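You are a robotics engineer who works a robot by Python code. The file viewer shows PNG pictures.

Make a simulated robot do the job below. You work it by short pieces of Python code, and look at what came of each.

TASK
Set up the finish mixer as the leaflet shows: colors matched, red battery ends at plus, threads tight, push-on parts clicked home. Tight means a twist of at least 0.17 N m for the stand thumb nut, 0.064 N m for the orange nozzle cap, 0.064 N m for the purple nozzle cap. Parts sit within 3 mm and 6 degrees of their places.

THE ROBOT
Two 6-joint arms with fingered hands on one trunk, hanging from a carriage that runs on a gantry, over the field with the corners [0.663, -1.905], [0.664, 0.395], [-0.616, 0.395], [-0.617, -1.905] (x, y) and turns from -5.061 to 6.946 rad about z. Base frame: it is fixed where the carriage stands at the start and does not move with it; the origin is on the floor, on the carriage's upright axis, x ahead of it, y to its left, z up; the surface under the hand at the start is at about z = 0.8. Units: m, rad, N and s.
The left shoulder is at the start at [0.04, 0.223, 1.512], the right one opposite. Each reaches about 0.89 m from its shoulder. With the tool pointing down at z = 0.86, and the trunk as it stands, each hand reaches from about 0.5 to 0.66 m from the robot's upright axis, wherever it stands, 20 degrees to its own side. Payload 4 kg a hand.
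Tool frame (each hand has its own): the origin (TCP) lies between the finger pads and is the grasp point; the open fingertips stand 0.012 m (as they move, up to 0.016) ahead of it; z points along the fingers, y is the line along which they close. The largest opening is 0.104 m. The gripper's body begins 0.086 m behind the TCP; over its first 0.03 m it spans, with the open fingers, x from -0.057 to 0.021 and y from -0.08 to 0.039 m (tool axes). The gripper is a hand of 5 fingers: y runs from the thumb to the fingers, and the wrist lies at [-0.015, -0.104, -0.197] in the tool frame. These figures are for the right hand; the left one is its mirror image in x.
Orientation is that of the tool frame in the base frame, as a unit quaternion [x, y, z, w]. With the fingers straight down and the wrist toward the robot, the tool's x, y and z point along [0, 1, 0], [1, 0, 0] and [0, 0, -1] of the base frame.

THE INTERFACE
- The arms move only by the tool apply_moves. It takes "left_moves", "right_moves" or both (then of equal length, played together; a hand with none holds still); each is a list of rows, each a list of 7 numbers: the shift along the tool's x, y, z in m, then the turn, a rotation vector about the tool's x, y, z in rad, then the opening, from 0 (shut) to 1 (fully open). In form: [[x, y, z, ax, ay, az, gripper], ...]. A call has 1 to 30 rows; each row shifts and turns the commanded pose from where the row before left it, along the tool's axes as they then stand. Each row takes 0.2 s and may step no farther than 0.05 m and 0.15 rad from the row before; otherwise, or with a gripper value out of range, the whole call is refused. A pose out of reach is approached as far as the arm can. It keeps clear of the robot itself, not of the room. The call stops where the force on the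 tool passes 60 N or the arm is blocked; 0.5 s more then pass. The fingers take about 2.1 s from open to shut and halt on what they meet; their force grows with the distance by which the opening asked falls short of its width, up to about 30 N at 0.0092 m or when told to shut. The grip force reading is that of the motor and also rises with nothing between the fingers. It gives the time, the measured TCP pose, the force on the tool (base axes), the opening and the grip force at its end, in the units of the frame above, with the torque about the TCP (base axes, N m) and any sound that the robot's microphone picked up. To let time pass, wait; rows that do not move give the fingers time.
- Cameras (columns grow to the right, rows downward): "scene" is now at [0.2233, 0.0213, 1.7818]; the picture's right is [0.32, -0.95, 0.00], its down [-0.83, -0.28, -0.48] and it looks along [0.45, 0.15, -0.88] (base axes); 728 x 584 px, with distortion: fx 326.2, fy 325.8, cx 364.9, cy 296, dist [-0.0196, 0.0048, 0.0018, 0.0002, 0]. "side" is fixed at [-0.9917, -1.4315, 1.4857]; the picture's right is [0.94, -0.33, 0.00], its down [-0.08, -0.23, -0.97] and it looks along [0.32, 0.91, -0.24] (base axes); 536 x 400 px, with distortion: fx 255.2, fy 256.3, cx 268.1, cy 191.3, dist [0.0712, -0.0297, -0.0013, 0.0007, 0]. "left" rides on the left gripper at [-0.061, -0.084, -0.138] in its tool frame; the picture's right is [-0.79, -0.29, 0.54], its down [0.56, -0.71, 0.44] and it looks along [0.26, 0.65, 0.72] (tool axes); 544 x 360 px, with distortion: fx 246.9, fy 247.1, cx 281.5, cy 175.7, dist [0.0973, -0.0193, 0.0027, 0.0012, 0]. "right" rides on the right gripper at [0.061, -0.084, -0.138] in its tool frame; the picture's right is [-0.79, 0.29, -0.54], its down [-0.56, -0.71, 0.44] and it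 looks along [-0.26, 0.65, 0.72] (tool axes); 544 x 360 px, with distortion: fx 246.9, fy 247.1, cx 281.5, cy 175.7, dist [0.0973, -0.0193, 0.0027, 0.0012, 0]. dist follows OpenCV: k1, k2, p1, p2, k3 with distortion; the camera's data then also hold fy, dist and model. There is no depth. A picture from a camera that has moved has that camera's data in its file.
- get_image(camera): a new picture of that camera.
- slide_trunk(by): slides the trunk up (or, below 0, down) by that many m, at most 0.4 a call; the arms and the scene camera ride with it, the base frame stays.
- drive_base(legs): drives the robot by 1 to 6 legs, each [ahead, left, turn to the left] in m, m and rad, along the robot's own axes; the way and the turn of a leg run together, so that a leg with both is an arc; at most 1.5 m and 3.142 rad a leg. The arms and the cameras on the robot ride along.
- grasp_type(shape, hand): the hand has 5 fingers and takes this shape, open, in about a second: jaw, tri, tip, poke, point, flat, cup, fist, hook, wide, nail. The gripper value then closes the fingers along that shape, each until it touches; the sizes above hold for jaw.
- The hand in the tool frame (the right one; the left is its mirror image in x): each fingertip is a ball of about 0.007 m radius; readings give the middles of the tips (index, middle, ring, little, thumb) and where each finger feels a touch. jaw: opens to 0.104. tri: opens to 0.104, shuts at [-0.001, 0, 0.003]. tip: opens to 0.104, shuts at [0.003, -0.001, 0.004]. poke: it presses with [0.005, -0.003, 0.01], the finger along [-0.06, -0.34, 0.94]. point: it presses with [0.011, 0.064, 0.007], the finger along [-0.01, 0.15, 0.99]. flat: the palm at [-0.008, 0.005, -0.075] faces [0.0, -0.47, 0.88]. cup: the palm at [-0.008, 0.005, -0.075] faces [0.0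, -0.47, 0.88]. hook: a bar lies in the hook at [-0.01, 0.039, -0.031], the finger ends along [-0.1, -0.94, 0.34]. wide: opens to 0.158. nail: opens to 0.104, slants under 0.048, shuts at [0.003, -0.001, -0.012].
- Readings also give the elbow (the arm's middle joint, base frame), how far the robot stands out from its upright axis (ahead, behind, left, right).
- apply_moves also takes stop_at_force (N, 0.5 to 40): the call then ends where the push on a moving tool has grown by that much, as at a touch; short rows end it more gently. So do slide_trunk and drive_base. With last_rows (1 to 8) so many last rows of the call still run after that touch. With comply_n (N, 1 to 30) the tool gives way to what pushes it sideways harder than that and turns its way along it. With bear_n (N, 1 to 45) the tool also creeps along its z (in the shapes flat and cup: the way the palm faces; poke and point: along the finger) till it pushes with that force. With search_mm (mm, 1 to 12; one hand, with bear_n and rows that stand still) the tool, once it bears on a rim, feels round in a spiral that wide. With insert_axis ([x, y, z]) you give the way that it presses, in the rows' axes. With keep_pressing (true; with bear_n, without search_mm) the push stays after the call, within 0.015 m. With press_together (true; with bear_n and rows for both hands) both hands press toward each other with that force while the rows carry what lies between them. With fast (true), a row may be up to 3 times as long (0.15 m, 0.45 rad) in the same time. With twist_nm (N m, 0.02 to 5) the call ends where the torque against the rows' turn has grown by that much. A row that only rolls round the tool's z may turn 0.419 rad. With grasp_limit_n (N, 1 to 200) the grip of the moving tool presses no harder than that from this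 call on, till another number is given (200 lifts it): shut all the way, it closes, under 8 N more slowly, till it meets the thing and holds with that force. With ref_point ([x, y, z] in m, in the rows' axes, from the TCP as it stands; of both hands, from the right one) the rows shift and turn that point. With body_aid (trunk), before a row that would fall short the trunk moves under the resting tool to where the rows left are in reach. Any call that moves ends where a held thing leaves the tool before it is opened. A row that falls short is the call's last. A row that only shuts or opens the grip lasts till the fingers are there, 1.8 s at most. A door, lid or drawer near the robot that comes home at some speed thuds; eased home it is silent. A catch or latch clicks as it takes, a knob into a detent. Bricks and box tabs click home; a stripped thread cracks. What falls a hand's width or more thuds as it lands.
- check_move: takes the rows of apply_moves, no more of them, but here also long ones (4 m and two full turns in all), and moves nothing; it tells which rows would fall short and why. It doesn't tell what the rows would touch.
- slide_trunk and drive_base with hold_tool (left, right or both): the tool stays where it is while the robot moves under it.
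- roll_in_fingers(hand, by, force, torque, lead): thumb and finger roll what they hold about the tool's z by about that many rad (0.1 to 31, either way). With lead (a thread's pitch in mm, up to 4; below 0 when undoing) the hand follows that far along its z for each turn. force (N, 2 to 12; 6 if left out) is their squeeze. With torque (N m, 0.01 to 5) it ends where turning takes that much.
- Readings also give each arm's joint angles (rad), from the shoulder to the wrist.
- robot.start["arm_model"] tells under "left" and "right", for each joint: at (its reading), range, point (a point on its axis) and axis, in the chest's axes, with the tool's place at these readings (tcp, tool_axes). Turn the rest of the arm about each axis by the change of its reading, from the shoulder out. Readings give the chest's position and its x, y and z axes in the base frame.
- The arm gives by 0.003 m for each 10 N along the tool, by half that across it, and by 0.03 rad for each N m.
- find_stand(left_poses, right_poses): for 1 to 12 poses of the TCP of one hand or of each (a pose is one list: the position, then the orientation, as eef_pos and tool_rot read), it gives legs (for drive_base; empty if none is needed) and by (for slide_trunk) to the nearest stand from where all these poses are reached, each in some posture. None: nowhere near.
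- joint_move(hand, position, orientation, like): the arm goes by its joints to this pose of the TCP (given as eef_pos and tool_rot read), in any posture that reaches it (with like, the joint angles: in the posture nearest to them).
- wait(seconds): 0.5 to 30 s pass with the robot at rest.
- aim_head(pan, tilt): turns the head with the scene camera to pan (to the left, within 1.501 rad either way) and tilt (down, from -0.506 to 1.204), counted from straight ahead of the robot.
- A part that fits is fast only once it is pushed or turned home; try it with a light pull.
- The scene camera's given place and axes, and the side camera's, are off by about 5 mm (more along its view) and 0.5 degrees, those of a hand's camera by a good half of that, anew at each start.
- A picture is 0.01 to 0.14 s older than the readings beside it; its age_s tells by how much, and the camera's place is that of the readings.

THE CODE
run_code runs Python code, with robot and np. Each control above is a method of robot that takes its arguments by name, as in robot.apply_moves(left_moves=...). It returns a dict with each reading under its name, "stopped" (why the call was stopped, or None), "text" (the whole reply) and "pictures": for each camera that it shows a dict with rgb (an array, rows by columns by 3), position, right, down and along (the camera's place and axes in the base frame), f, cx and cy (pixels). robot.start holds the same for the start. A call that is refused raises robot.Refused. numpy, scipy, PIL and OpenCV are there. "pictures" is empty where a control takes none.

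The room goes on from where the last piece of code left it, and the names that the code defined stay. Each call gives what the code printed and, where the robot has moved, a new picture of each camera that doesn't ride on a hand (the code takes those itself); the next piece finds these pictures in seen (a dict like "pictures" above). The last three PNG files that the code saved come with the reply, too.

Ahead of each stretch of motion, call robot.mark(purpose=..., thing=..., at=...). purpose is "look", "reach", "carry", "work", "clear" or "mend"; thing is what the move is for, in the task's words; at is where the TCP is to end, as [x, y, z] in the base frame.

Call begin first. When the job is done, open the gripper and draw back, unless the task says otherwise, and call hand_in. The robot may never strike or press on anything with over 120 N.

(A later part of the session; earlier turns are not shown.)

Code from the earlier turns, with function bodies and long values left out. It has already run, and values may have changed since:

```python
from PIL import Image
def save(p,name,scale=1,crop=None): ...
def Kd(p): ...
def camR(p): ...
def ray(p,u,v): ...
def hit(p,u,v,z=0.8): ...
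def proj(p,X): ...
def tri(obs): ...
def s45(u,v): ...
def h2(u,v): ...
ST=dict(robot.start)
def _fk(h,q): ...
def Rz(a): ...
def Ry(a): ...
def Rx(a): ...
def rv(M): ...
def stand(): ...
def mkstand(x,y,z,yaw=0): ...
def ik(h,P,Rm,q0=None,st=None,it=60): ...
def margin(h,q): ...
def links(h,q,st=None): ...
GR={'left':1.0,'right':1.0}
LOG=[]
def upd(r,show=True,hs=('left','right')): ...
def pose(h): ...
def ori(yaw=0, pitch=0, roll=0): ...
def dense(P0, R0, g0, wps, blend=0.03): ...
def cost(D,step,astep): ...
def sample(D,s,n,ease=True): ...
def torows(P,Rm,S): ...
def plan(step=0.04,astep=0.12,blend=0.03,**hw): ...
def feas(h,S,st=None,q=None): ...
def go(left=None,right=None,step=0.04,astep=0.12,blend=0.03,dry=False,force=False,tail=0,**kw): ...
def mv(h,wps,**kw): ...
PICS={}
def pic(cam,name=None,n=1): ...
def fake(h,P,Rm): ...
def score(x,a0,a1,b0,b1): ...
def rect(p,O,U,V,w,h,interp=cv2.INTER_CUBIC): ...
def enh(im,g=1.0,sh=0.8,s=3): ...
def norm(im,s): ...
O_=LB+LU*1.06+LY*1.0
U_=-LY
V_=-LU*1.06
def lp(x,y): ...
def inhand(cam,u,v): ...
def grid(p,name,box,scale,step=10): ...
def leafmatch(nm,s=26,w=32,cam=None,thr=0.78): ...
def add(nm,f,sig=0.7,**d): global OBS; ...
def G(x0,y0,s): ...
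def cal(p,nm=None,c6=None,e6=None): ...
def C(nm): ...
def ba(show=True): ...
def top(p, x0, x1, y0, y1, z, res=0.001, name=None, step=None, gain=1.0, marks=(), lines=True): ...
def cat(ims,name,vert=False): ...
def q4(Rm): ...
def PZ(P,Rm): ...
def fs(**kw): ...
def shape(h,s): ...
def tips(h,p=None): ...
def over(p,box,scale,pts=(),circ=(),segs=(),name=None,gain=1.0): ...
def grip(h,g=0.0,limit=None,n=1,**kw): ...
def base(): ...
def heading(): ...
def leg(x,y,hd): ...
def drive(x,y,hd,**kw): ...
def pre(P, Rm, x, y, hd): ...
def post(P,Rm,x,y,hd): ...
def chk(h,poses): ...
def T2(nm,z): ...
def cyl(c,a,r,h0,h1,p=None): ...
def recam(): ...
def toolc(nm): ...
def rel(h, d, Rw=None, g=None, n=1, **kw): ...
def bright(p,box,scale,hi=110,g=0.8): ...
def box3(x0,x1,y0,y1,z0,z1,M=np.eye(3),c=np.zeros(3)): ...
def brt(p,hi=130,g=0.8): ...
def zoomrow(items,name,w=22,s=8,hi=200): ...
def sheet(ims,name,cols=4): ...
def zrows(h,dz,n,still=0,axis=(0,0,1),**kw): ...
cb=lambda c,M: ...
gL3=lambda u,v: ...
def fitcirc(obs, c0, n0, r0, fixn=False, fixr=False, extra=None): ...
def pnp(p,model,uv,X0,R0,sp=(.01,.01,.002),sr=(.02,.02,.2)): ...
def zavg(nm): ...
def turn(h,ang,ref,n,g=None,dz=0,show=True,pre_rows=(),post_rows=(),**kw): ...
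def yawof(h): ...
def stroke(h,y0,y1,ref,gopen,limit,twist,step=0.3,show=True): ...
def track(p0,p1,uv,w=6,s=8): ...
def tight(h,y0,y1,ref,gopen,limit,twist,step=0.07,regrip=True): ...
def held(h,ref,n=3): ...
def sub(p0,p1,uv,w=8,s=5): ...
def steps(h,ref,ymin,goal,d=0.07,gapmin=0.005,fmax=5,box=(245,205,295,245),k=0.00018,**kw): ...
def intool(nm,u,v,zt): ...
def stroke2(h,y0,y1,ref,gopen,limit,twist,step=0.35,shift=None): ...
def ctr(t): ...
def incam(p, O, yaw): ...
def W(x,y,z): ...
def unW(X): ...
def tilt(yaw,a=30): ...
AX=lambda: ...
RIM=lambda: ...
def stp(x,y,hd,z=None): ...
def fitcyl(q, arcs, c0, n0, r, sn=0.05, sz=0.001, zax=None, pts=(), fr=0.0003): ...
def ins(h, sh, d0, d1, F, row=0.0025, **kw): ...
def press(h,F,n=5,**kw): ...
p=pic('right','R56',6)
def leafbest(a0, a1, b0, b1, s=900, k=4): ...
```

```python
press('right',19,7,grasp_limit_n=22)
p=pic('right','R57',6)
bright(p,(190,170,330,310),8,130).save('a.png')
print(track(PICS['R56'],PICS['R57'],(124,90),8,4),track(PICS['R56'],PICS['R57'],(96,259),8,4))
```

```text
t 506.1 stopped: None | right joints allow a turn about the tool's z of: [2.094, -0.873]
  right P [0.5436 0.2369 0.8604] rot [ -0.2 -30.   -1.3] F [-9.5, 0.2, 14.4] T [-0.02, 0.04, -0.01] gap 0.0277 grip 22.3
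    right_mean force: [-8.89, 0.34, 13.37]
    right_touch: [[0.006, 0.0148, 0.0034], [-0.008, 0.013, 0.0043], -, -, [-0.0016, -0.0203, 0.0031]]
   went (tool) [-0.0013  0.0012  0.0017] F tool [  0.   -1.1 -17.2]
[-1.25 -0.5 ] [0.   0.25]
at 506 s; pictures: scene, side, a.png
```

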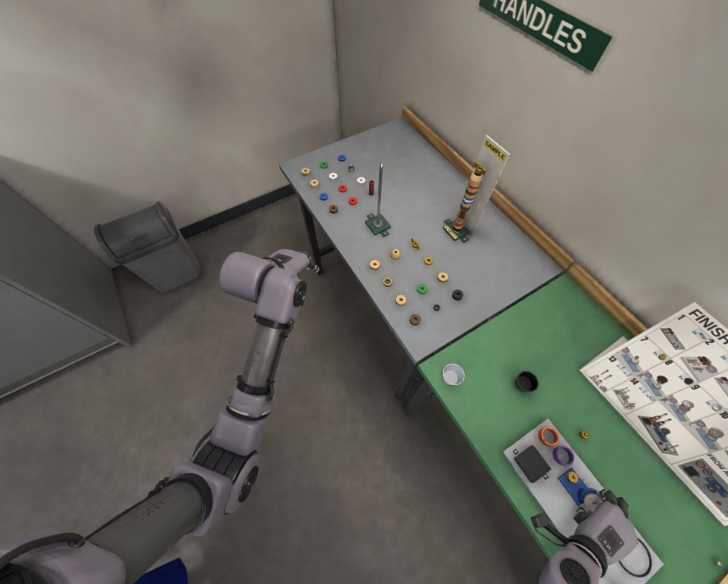

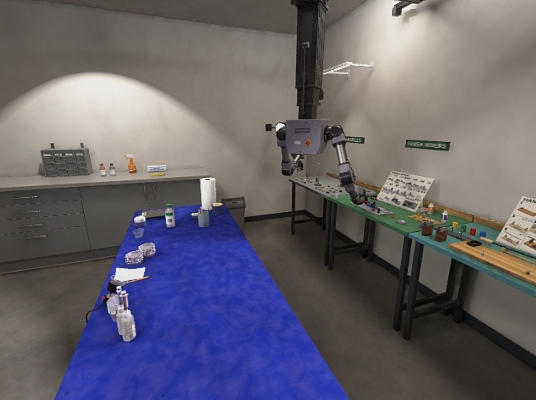

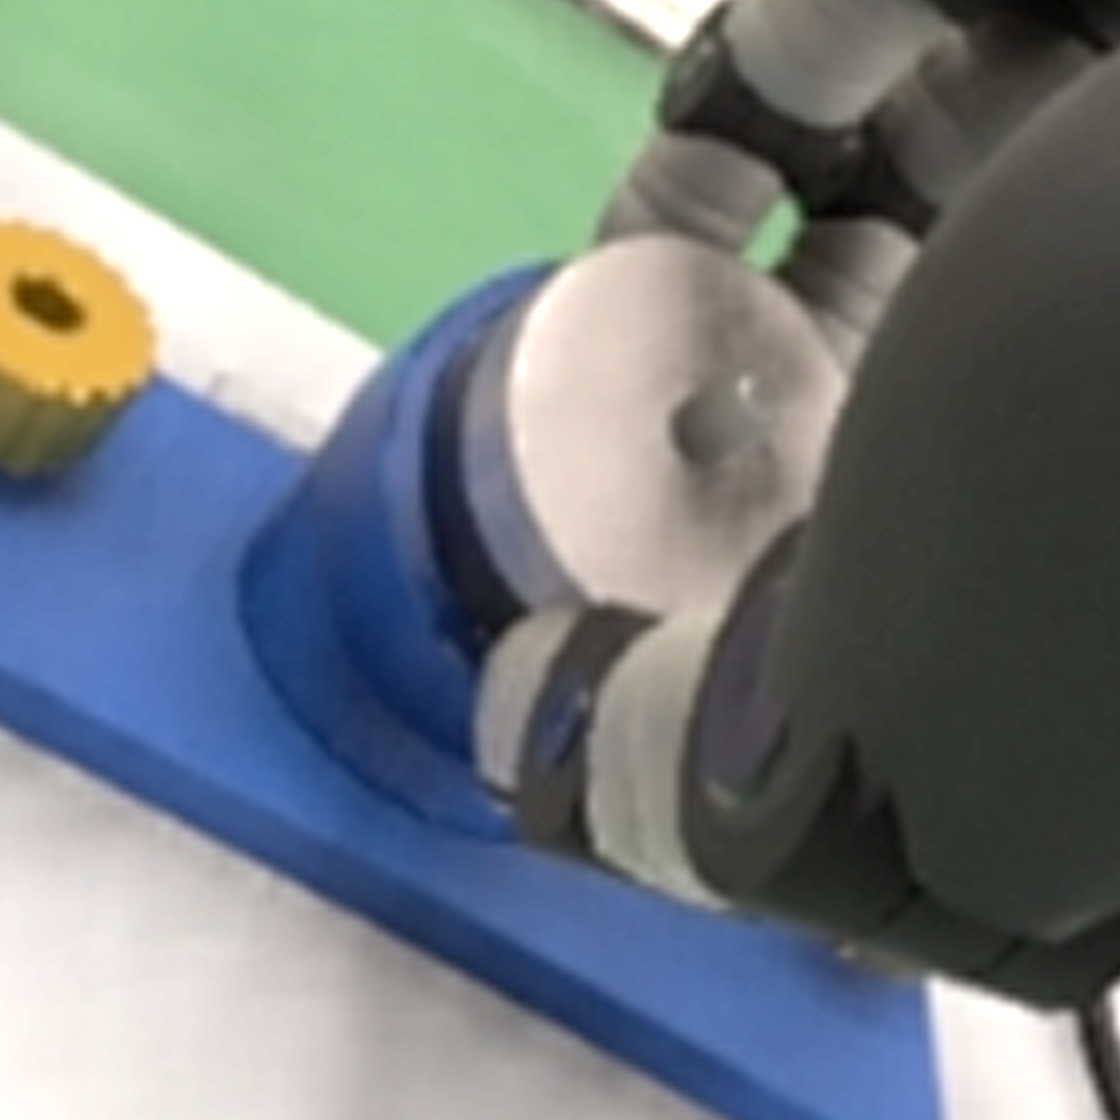

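```python
P57=pose('right')
zrows('right',-0.008,4,still=2)
print((P57[1].T@(pose('right')[0]-P57[0])).round(4),(P57[1].T@np.array(ST['right_mean force'])).round(2))
p=pic('right','R58',6)
bright(p,(190,170,330,310),8,130).save('a.png')
```

```text
t 507.4 stopped: None | right joints allow a turn about the tool's z of: [2.094, -1.047]
  right P [0.5413 0.2371 0.861 ] rot [ -0.2 -29.9  -1.3] F [-0.5, 1.3, 0.8] T [-0.02, -0.04, 0.01] gap 0.0267 grip 21.8
    right_mean force: [-0.25, -0.19, 0.14]
    right_touch: [[0.0051, 0.0147, 0.0025], [-0.0081, 0.0129, 0.0028], -, -, [-0.0004, -0.0199, 0.0027]]
[ 0.0001 -0.0017 -0.0017] [-0.2  -0.14 -0.24]
at 507 s; pictures: scene, side, a.png
```

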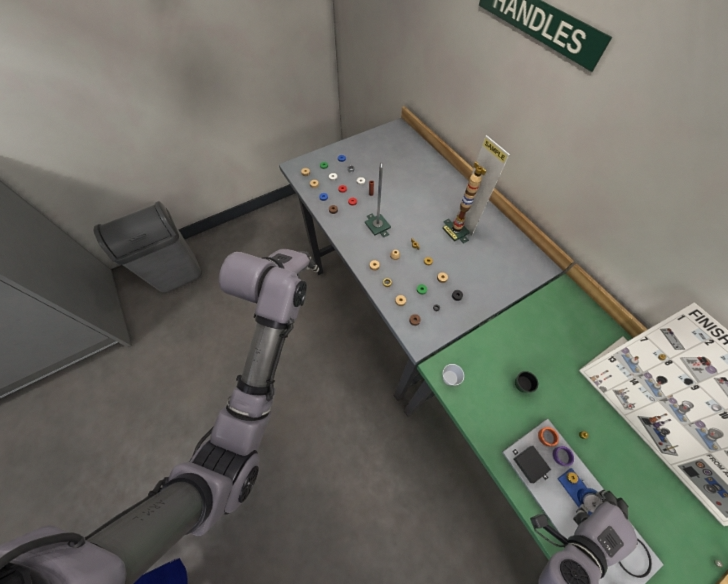

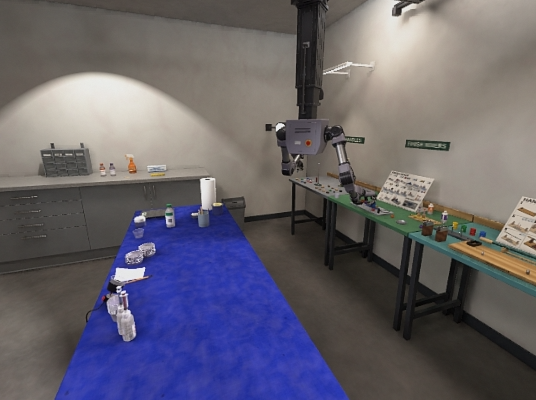

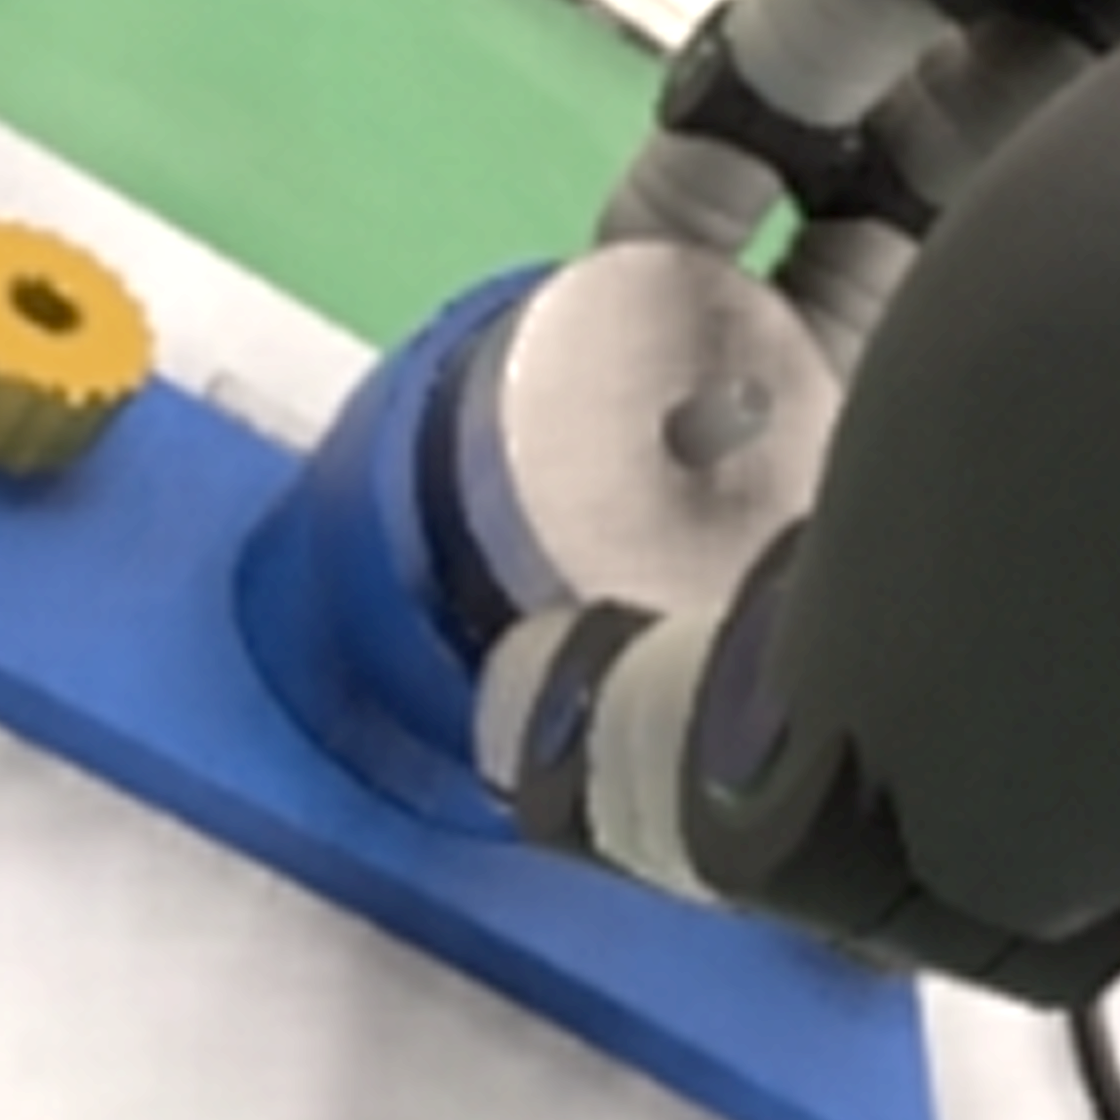

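```python
P58=pose('right')
zrows('right',-0.002,1,still=2)
print((P58[1].T@(pose('right')[0]-P58[0])).round(4),(P58[1].T@np.array(ST['right_mean force'])).round(2))
p=pic('right','R59',6)
bright(p,(190,170,330,310),8,130).save('a.png')
print(track(PICS['R58'],PICS['R59'],(195,208),8,4),track(PICS['R58'],PICS['R59'],(278,222),6,4))
```

```text
t 508.1 stopped: None | right joints allow a turn about the tool's z of: [2.094, -1.047]
  right P [0.5403 0.2357 0.8624] rot [ -0.2 -29.9  -1.3] F [0.6, -0.4, -0.4] T [-0.01, 0.0, -0.02] gap 0.0266 grip 21.8
    right_mean force: [0.46, -0.06, -0.84]
    right_touch: [[0.007, 0.0148, 0.0034], [-0.0082, 0.0129, 0.0028], -, -, [-0.0007, -0.0199, 0.0027]]
[-0.0014 -0.0001 -0.0017] [-0.05 -0.02  0.96]
[-1.25  0.75] [0. 0.]
at 508 s; pictures: scene, side, a.png
```

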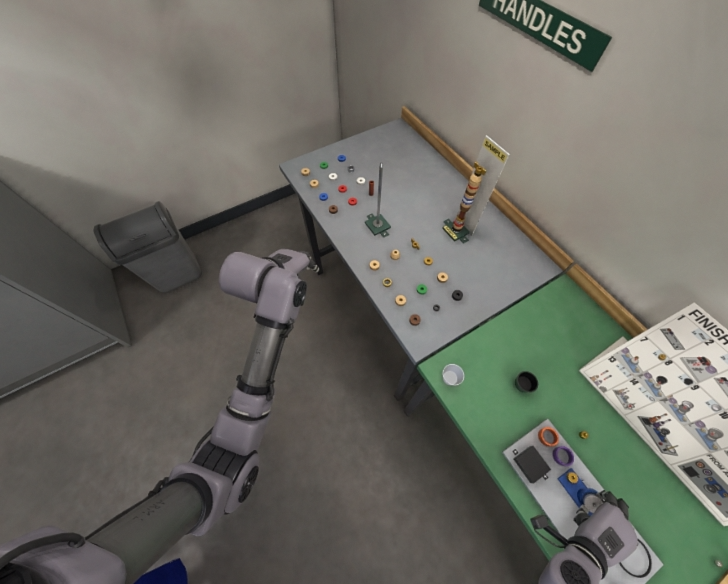

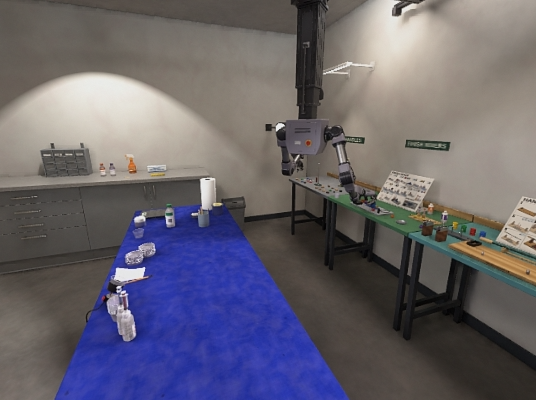

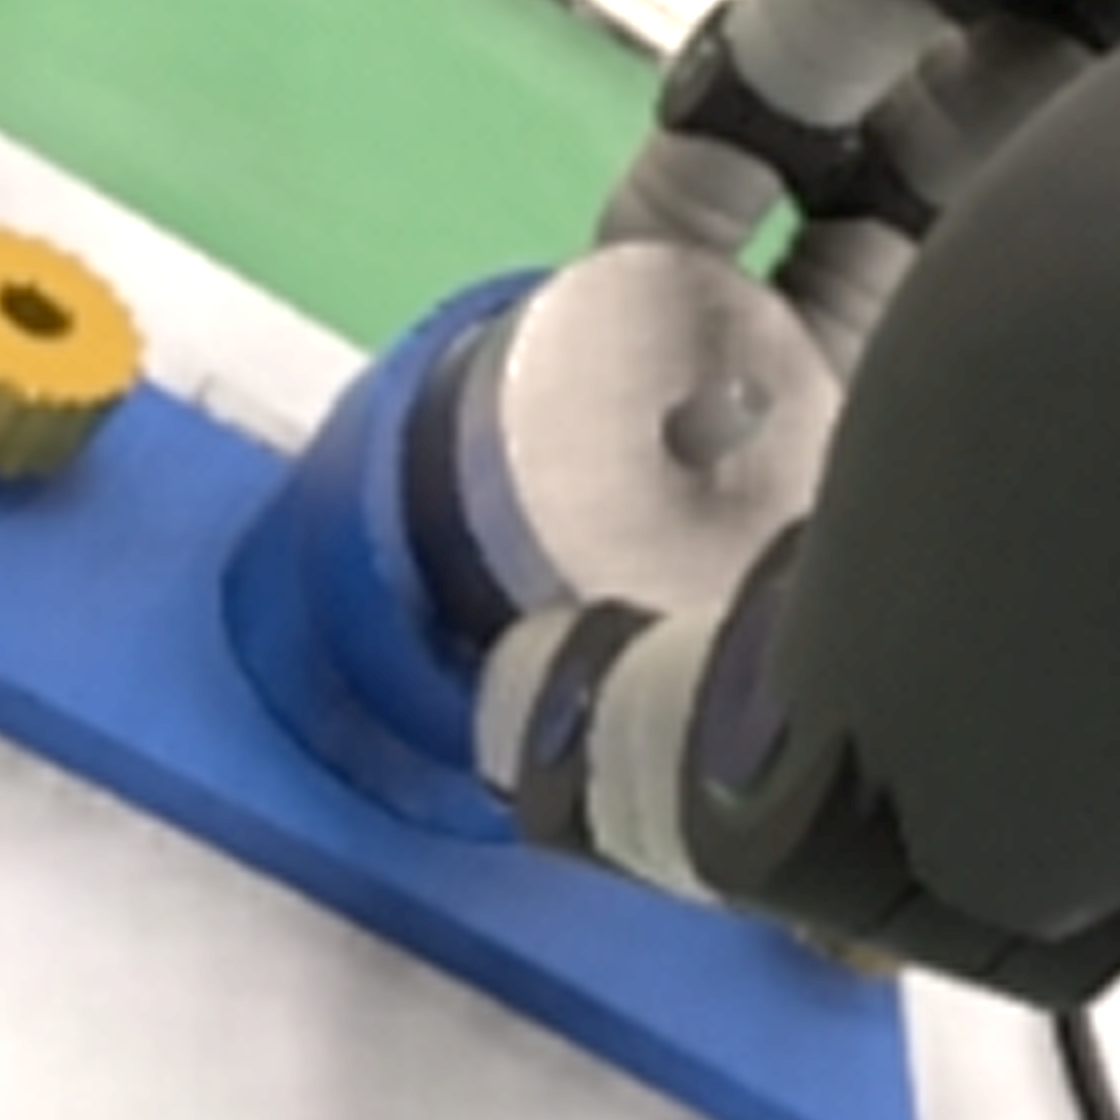

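```python
p=C('L2');X=O_+U_*(0.02+0.17*245/365)+V_*(0.38+0.30*400/481);u,v=proj(p,X);u,v=int(u),int(v)
X2=O_+U_*(0.18+0.17*265/365)+V_*(0.38+0.30*410/481);u2,v2=proj(p,X2);u2,v2=int(u2),int(v2)
cat([bright(p,(u-22,v-22,u+22,v+22),14,200,1.3),bright(p,(u2-22,v2-22,u2+22,v2+22),14,200,1.3)],'a.png')
q=C('R51')
im1=over(brt(q,130),(132,212,208,288),8,circ=[(RIM()-AX()*d,0.0187,AX()) for d in(0,0.016)])
im2=bright(q,(132,212,208,288),8,110)
cat([im1,im2],'b.png')
a=C('R38');a=incam(a,[0.5658-0.002,0.2406-0.0015],1.1);ax=np.array([-.5,0,.866]);rc=np.array([-0.0057,0,0.850])
over(brt(a,150),(205,125,290,215),10,circ=[(rc-ax*d,0.0222,ax) for d in(0,0.016,0.02)],name='c.png')
```

```text
at 508 s; pictures: a.png, b.png, c.png
```

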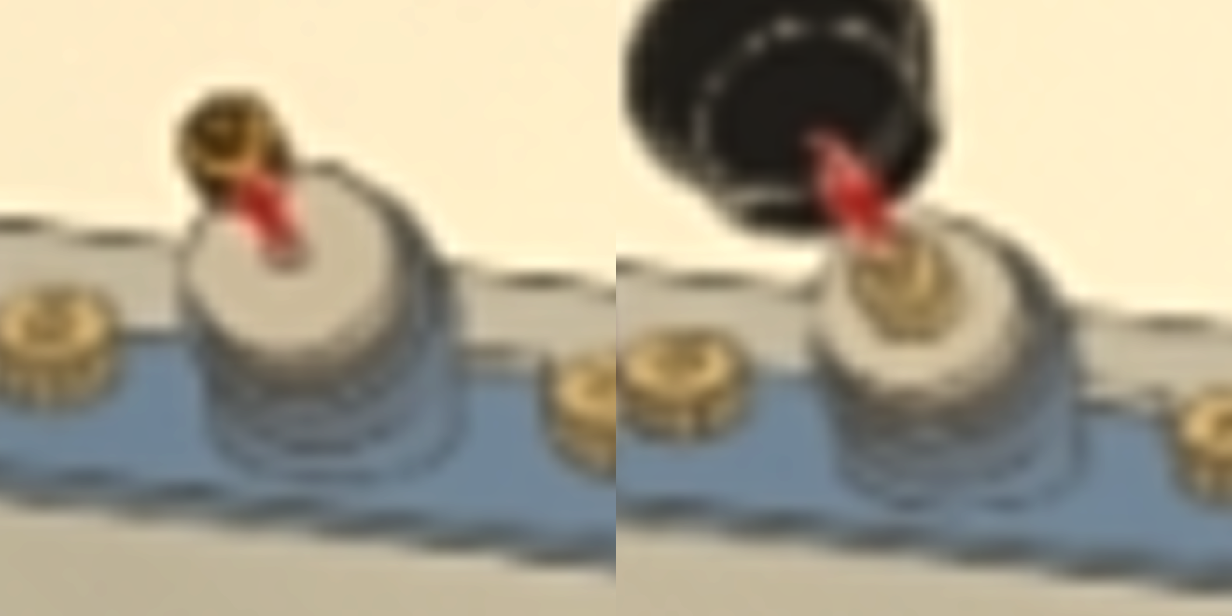

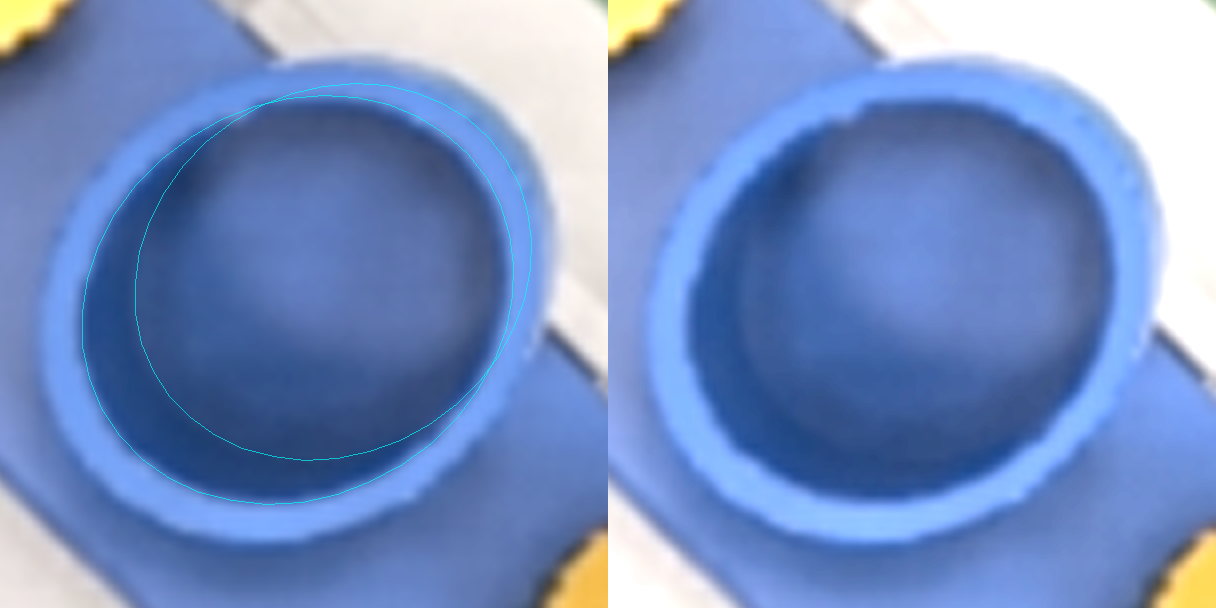

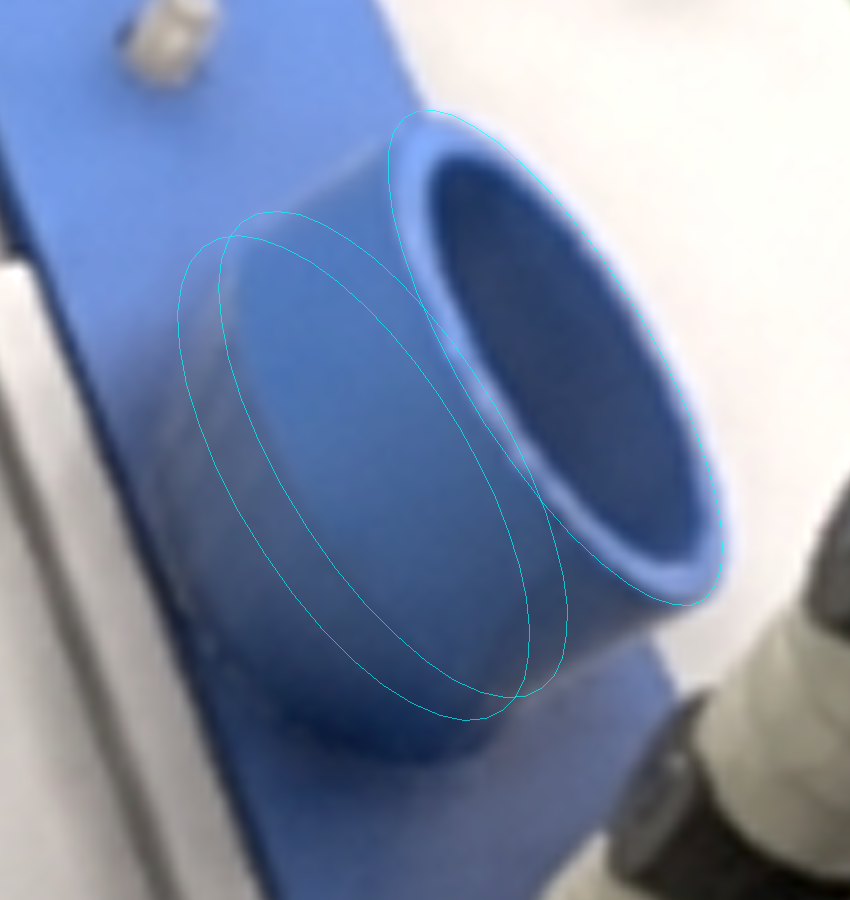

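```python
for uv in [(124,90),(96,259),(195,208),(170,163)]:
    print(uv,[track(PICS['R55'],PICS[n],uv,8,4) for n in('R56','R57','R58')])
for l in LOG:
    if l.get('heard'): print(l['t'],l['heard'],l.get('right_ft_force'),l.get('right_mean force'),l.get('stopped'))
```

```text
(124, 90) [array([0., 0.]), array([-2., -1.]), array([-1.  , -0.25])]
(96, 259) [array([-1.,  0.]), array([-0.75,  0.25]), array([-0.25,  0.  ])]
(195, 208) [array([ 0. , -0.5]), array([ 0.5, -0.5]), array([ 0.25, -0.25])]
(170, 163) [array([ 0.  , -0.25]), array([ 0.25, -0.25]), array([ 0.  , -0.25])]
60.5 snap [0.4, -0.8, 2.3] None None
79.5 snap [1.3, 1.7, -2.3] None stopped in row 8 (right hand): the force on the tool changed by as much as was asked; the commanded pose now lies on the row's line, as far along as the tool got
at 508 s; pictures: none, as the robot has not moved
```

```python
robot.mark(purpose='work',thing='motor',at=[float(x) for x in P58[0]])
upd(robot.apply_moves(right_moves=[[0,0,-0.009,0,0,0,0]]*2+[[0,0,0,0,0,0,0]]),hs=('right',))
ins('right',(0,0),0.010,0.014,4,row=0.003)
press('right',24,7,grasp_limit_n=26)
p=pic('right','R60',6)
bright(p,(190,170,330,310),8,130).save('a.png')
for uv in [(124,90),(96,259),(195,208),(170,163)]:
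    print(uv,[track(PICS['R55'],PICS[n],uv,8,4) for n in('R60',)])
```

```text
t 509.1 stopped: None | right joints allow a turn about the tool's z of: [2.094, -1.047]
  right P [0.5296 0.2374 0.8787] rot [ -0.1 -29.8  -1.3] F [-0.1, -0.3, -1.6] T [-0.01, 0.04, -0.01] gap 0.0266 grip 22.4
    right_touch: [[0.0058, 0.0151, 0.0037], [-0.008, 0.0123, 0.0032], -, -, [-0.0009, -0.0201, 0.0033]]
t 511.2 stopped: stopped in row 7 (right hand): the force on the tool changed by as much as was asked; the commanded pose now lies on the row's line, as far along as the tool got | right joints allow a turn about the tool's z of: [2.094, -1.047] | stopped in row 7 (right hand): the force on the tool changed by as much as was asked; the commanded pose now lies on the row's line, as far along as the tool got
  right P [0.5416 0.2379 0.8611] rot [ -0.2 -29.9  -1.3] F [-1.3, -1.3, 1.1] T [-0.01, -0.05, 0.02] gap 0.0266 grip 21.4
    right_touch: [[0.0059, 0.0152, 0.0023], [-0.0078, 0.0116, 0.0029], -, -, [0.0003, -0.0206, 0.0021]]
   went (tool) [0.0007 0.0017 0.0212] F tool [-1.3 -0.6 -1.6]
t 512.7 stopped: None | right joints allow a turn about the tool's z of: [2.094, -0.873]
  right P [0.5437 0.2367 0.8599] rot [ -0.2 -30.2  -1.4] F [-10.9, -1.7, 18.4] T [0.02, -0.03, -0.05] gap 0.0266 grip 26.1
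    right_mean force: [-10.1, -1.14, 15.92]
    right_touch: [[0.006, 0.0144, 0.0029], [-0.0078, 0.0129, 0.0057], -, -, [0.0, -0.0202, 0.0022]]
   went (tool) [-0.0012  0.0012  0.0021] F tool [ -1.9  -0.2 -21.4]
(124, 90) [array([-1.5,  0. ])]
(96, 259) [array([-1.75,  0.  ])]
(195, 208) [array([ 0.  , -0.75])]
(170, 163) [array([-0.25, -0.5 ])]
at 513 s; pictures: scene, side, a.png
```

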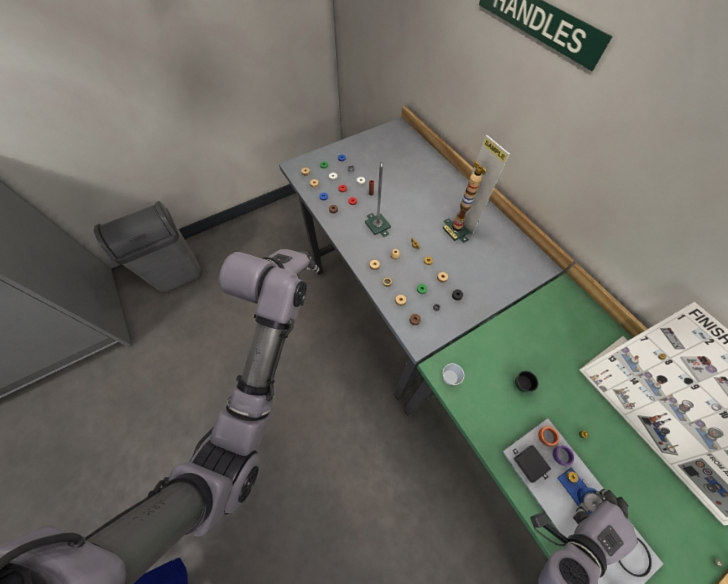

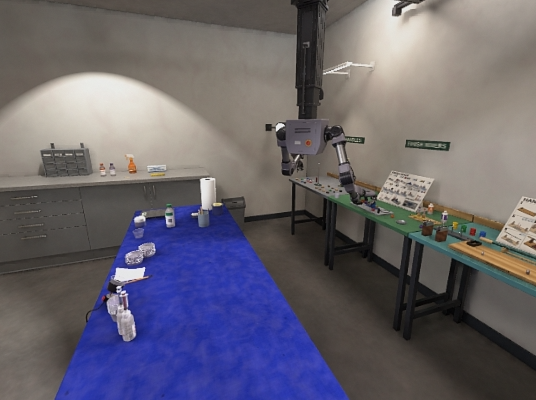

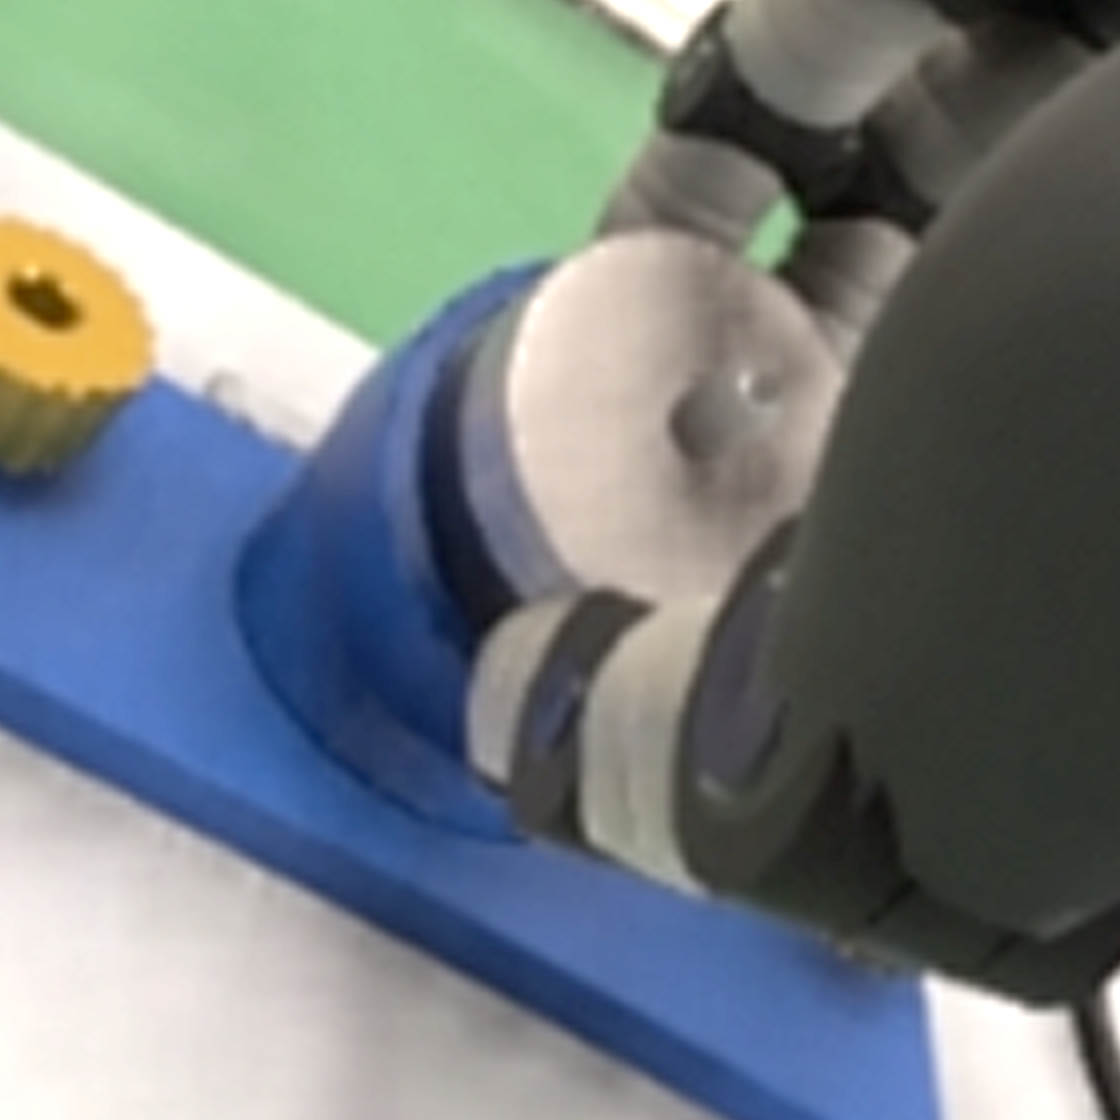

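```python
robot.mark(purpose='clear',thing='motor',at=[float(x) for x in RIM()+AX()*0.05])
upd(robot.apply_moves(right_moves=[[0,0,-0.004,0,0,0,0],[0,0,-0.004,0,0,0,0],[0,0,0,0,0,0,0.46],[0,0,-0.015,0,0,0,0.46],[0,0,-0.02,0,0,0,0.46]]),hs=('right',));GR['right']=0.46
p=pic('right','R61',8)
robot.mark(purpose='reach',thing='coupling',at=[0.662,0.3316,0.814])
P,Rm=pose('right')
mv('right',[(P+AX()*0.025,Rm,0.44),([0.645,0.322,0.905],ori(28),0.36),([0.6619,0.3316,0.848],ori(30),0.34)],step=0.035,blend=0.025)
p=pic('right','R62',8);pic('scene','S18',4)
bright(PICS['R61'],(190,170,330,310),7,130).save('a.png')
q=C('R62');ci,sg=cyl([0.6619,0.3316,0.80],[0,0,1],0.0085,0,0.0115,q)
over(brt(q,170),(220,200,300,280),12,circ=ci,segs=sg,pts=[[0.6619,0.3316,0.8184]],name='b.png');save(p,'c.png',2)
```

```text
t 515.2 stopped: None | right joints allow a turn about the tool's z of: [2.094, -1.222]
  right P [0.5238 0.237  0.8911] rot [ -0.2 -30.   -1.5] F [0.6, -0.2, 0.0] T [-0.02, 0.03, -0.01] gap 0.0476 grip 0.1
t 517.4 stopped: None | right joints allow a turn about the tool's z of: [2.094, -1.222]
  right P [0.6636 0.3316 0.8456] rot [ 0.2  0.1 29.7] F [0.2, -0.1, 1.0] T [0.02, 0.0, -0.04] gap 0.0353 grip 0.1
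at 517 s; pictures: scene, side, a.png, b.png, c.png
```

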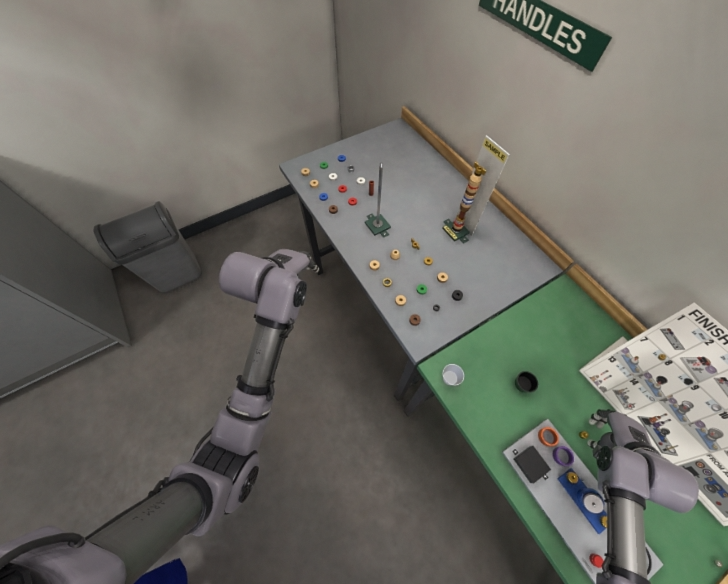

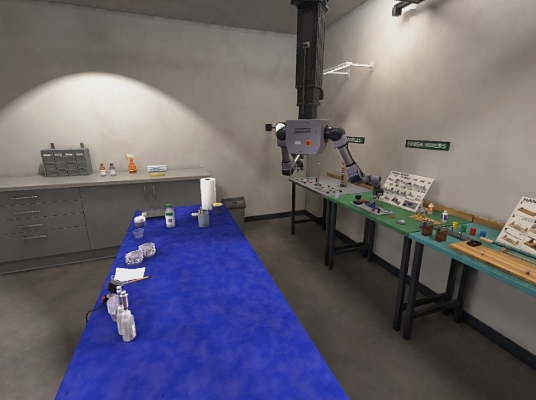

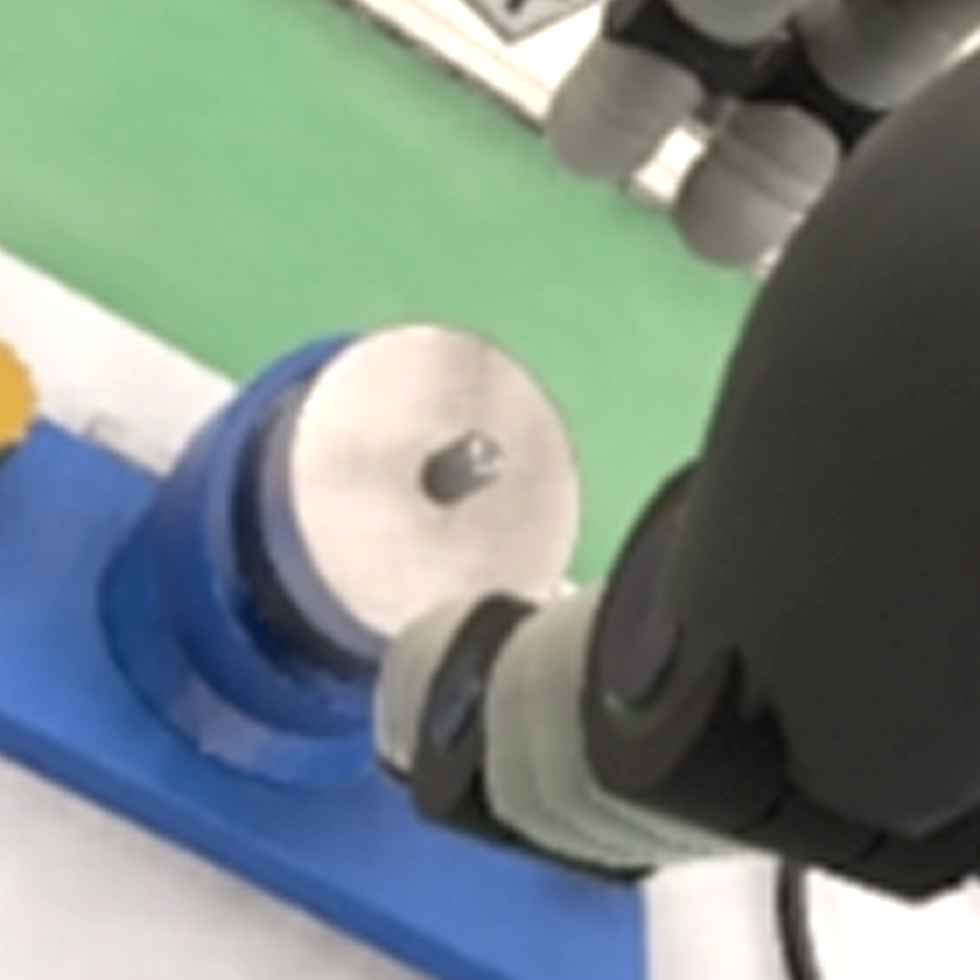

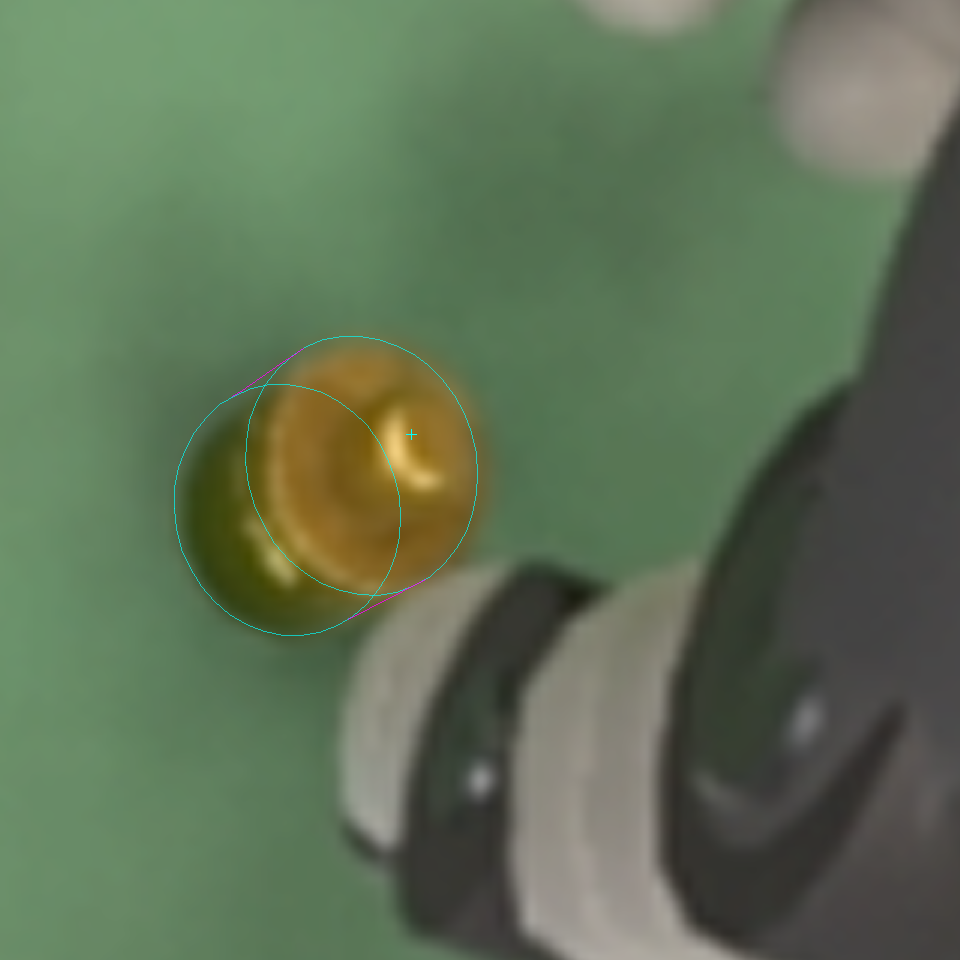

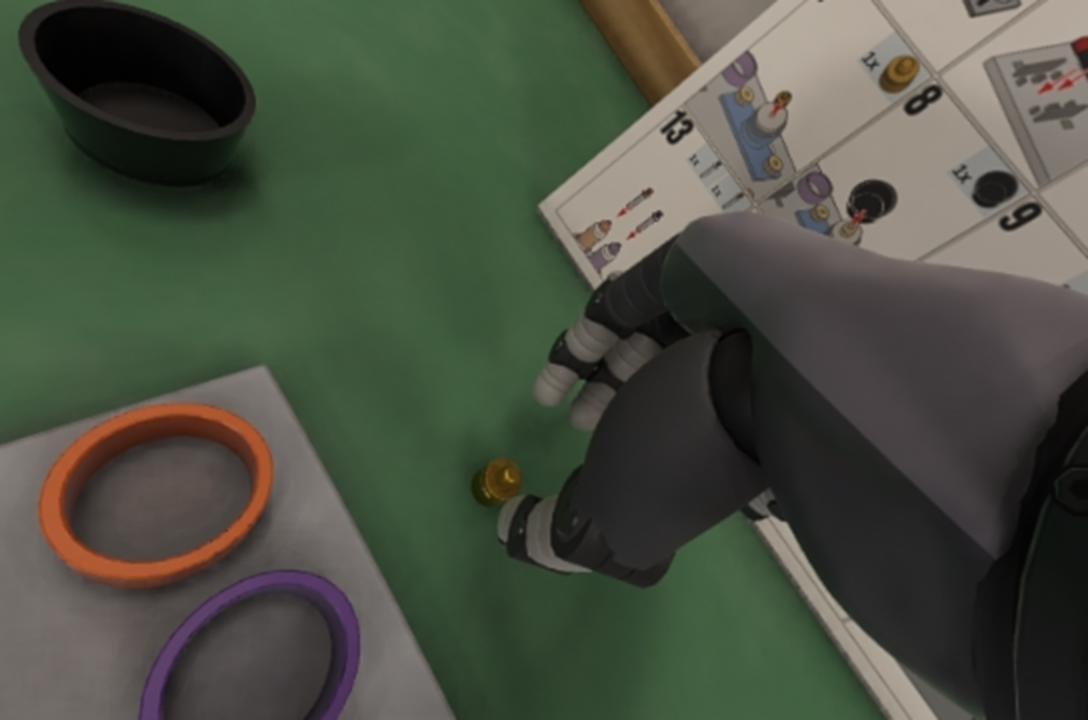

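```python
g=G(220,200,12);q,P,Rm=zavg('R62')
ct=[g(*u) for u in [(265,460),(280,390),(320,350),(370,340),(430,365),(475,420),(487,490),(465,550),(410,590),(345,585),(290,535)]]
cb=[g(*u) for u in [(182,500),(200,435),(240,398),(195,575),(240,625),(300,638)]]
for H in(0.012,0.013,0.014):
    c,n=fitcyl(q,[(H,None,ct),(0,None,cb)],[0.662,0.3316,0.80],[0,0,1],0.008,sn=0.001,sz=0.0002)
c,n=fitcyl(q,[(0.013,None,ct),(0,None,cb)],[0.662,0.3316,0.80],[0,0,1],0.008,sn=0.001,sz=0.0002)
print(P,pose('right')[0])
d=c-P;P0=pose('right')[0];T=P0+d-Rm@[-0.0015,-0.001,0];T[2]=0.8142+(P0[2]-P[2]);print(T)
mv('right',[([T[0],T[1],0.828],ori(30),0.32),(T,ori(30),0.30)],step=0.012,blend=0.003,stop_at_force=5)
grip('right',0,limit=12,n=3)
p=pic('right','R63',8)
q=C('R63');ci,sg=cyl(c,[0,0,1],0.008,0,0.013,q)
over(brt(q,150),(230,185,310,265),12,circ=ci,segs=sg,name='a.png')
```

```text
cyl c [0.6617 0.3312 0.8   ] n [ 0.0002 -0.0001  1.    ] dr 0.0003 rms 0.30
cyl c [0.6613 0.3312 0.8   ] n [ 0.0001 -0.0001  1.    ] dr 0.0002 rms 0.19
cyl c [0.6609 0.3313 0.8   ] n [-0.0001 -0.0001  1.    ] dr 0.0001 rms 0.25
cyl c [0.6613 0.3312 0.8   ] n [ 0.0001 -0.0001  1.    ] dr 0.0002 rms 0.19
[0.663  0.3316 0.8465] [0.6636 0.3316 0.8456]
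[0.662  0.333  0.8133]
t 519.1 stopped: None | right joints allow a turn about the tool's z of: [1.92, -1.047]
  right P [0.6611 0.3326 0.8165] rot [ 0.   0.  30.5] F [0.3, 0.4, -0.2] T [0.0, -0.05, -0.02] gap 0.0306 grip 0.1
t 521.2 stopped: None | right joints allow a turn about the tool's z of: [1.92, -1.047]
  right P [0.6608 0.3321 0.8162] rot [-0.1 -0.1 30.5] F [0.3, 0.2, 0.2] T [0.02, -0.02, -0.02] gap 0.0082 grip 9.3
    right_mean force: [-0.04, 0.24, 0.06]
    right_touch: [[0.0032, 0.0083, 0.0047], [-0.0072, 0.0055, 0.0025], -, -, [0.0003, -0.0067, 0.0029]]
   tips [[0.0058, 0.0105, 0.0033], [-0.0101, 0.0096, 0.0033]] [0.0005, -0.0121, 0.0031]
at 521 s; pictures: scene, side, a.png
```

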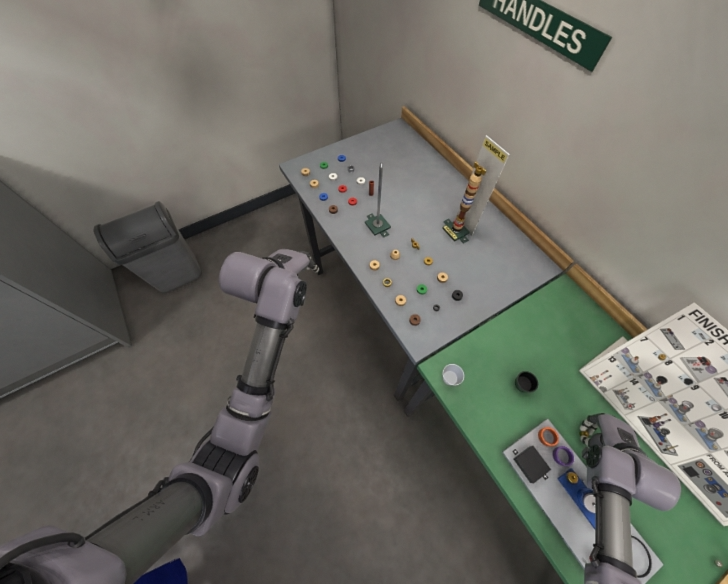

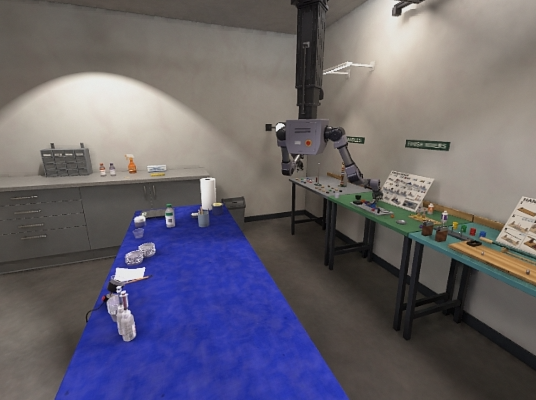

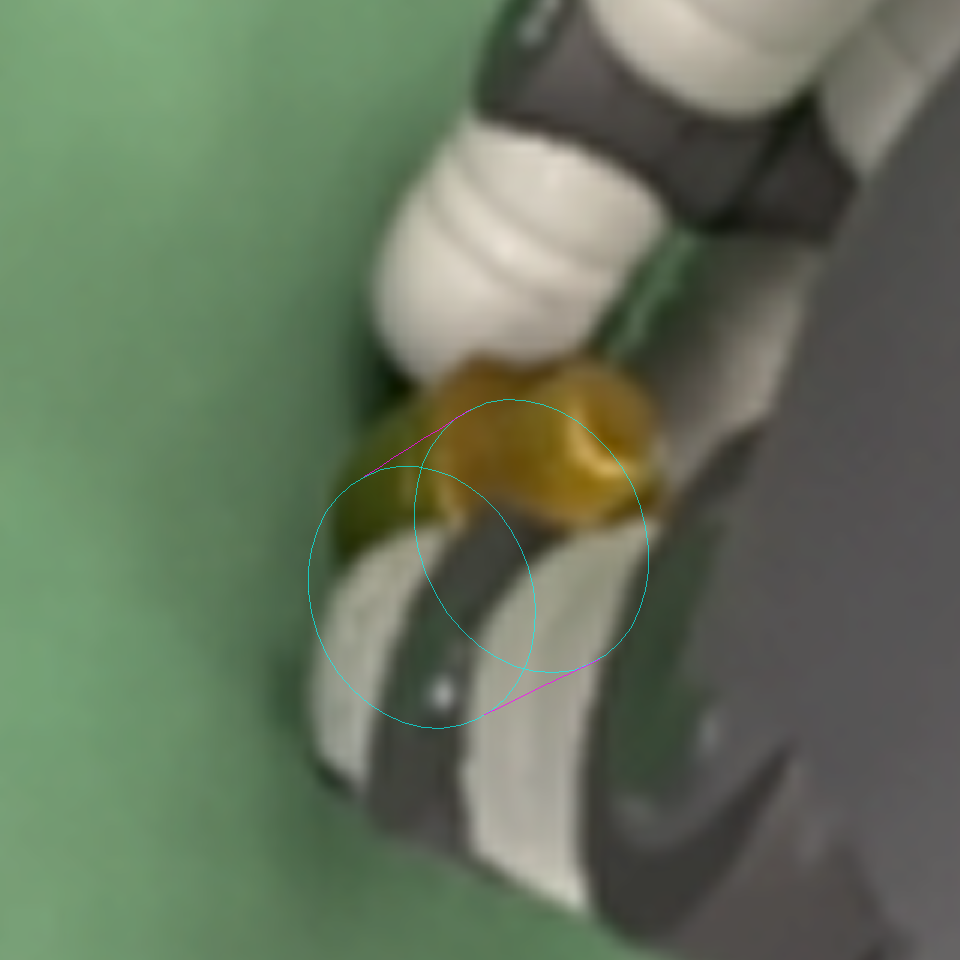

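```python
print(toolc('R63')[0],PICS['R63']['tool'][0],toolc('R62')[0],PICS['R62']['tool'][0])
g=G(230,185,12);q,P,Rm=zavg('R63')
print(intool('R63',*g(610,425),P[2]-0.820),intool('R63',*g(335,525),P[2]-0.80))
```

```text
[0.6621 0.3343 0.815 ] [0.6608 0.3321 0.8162] [0.663  0.3316 0.8473] [0.6636 0.3316 0.8456]
[-0.0017  0.0026 -0.0044] [ 0.0047 -0.0011  0.0156]
at 521 s; pictures: none, as the robot has not moved
```

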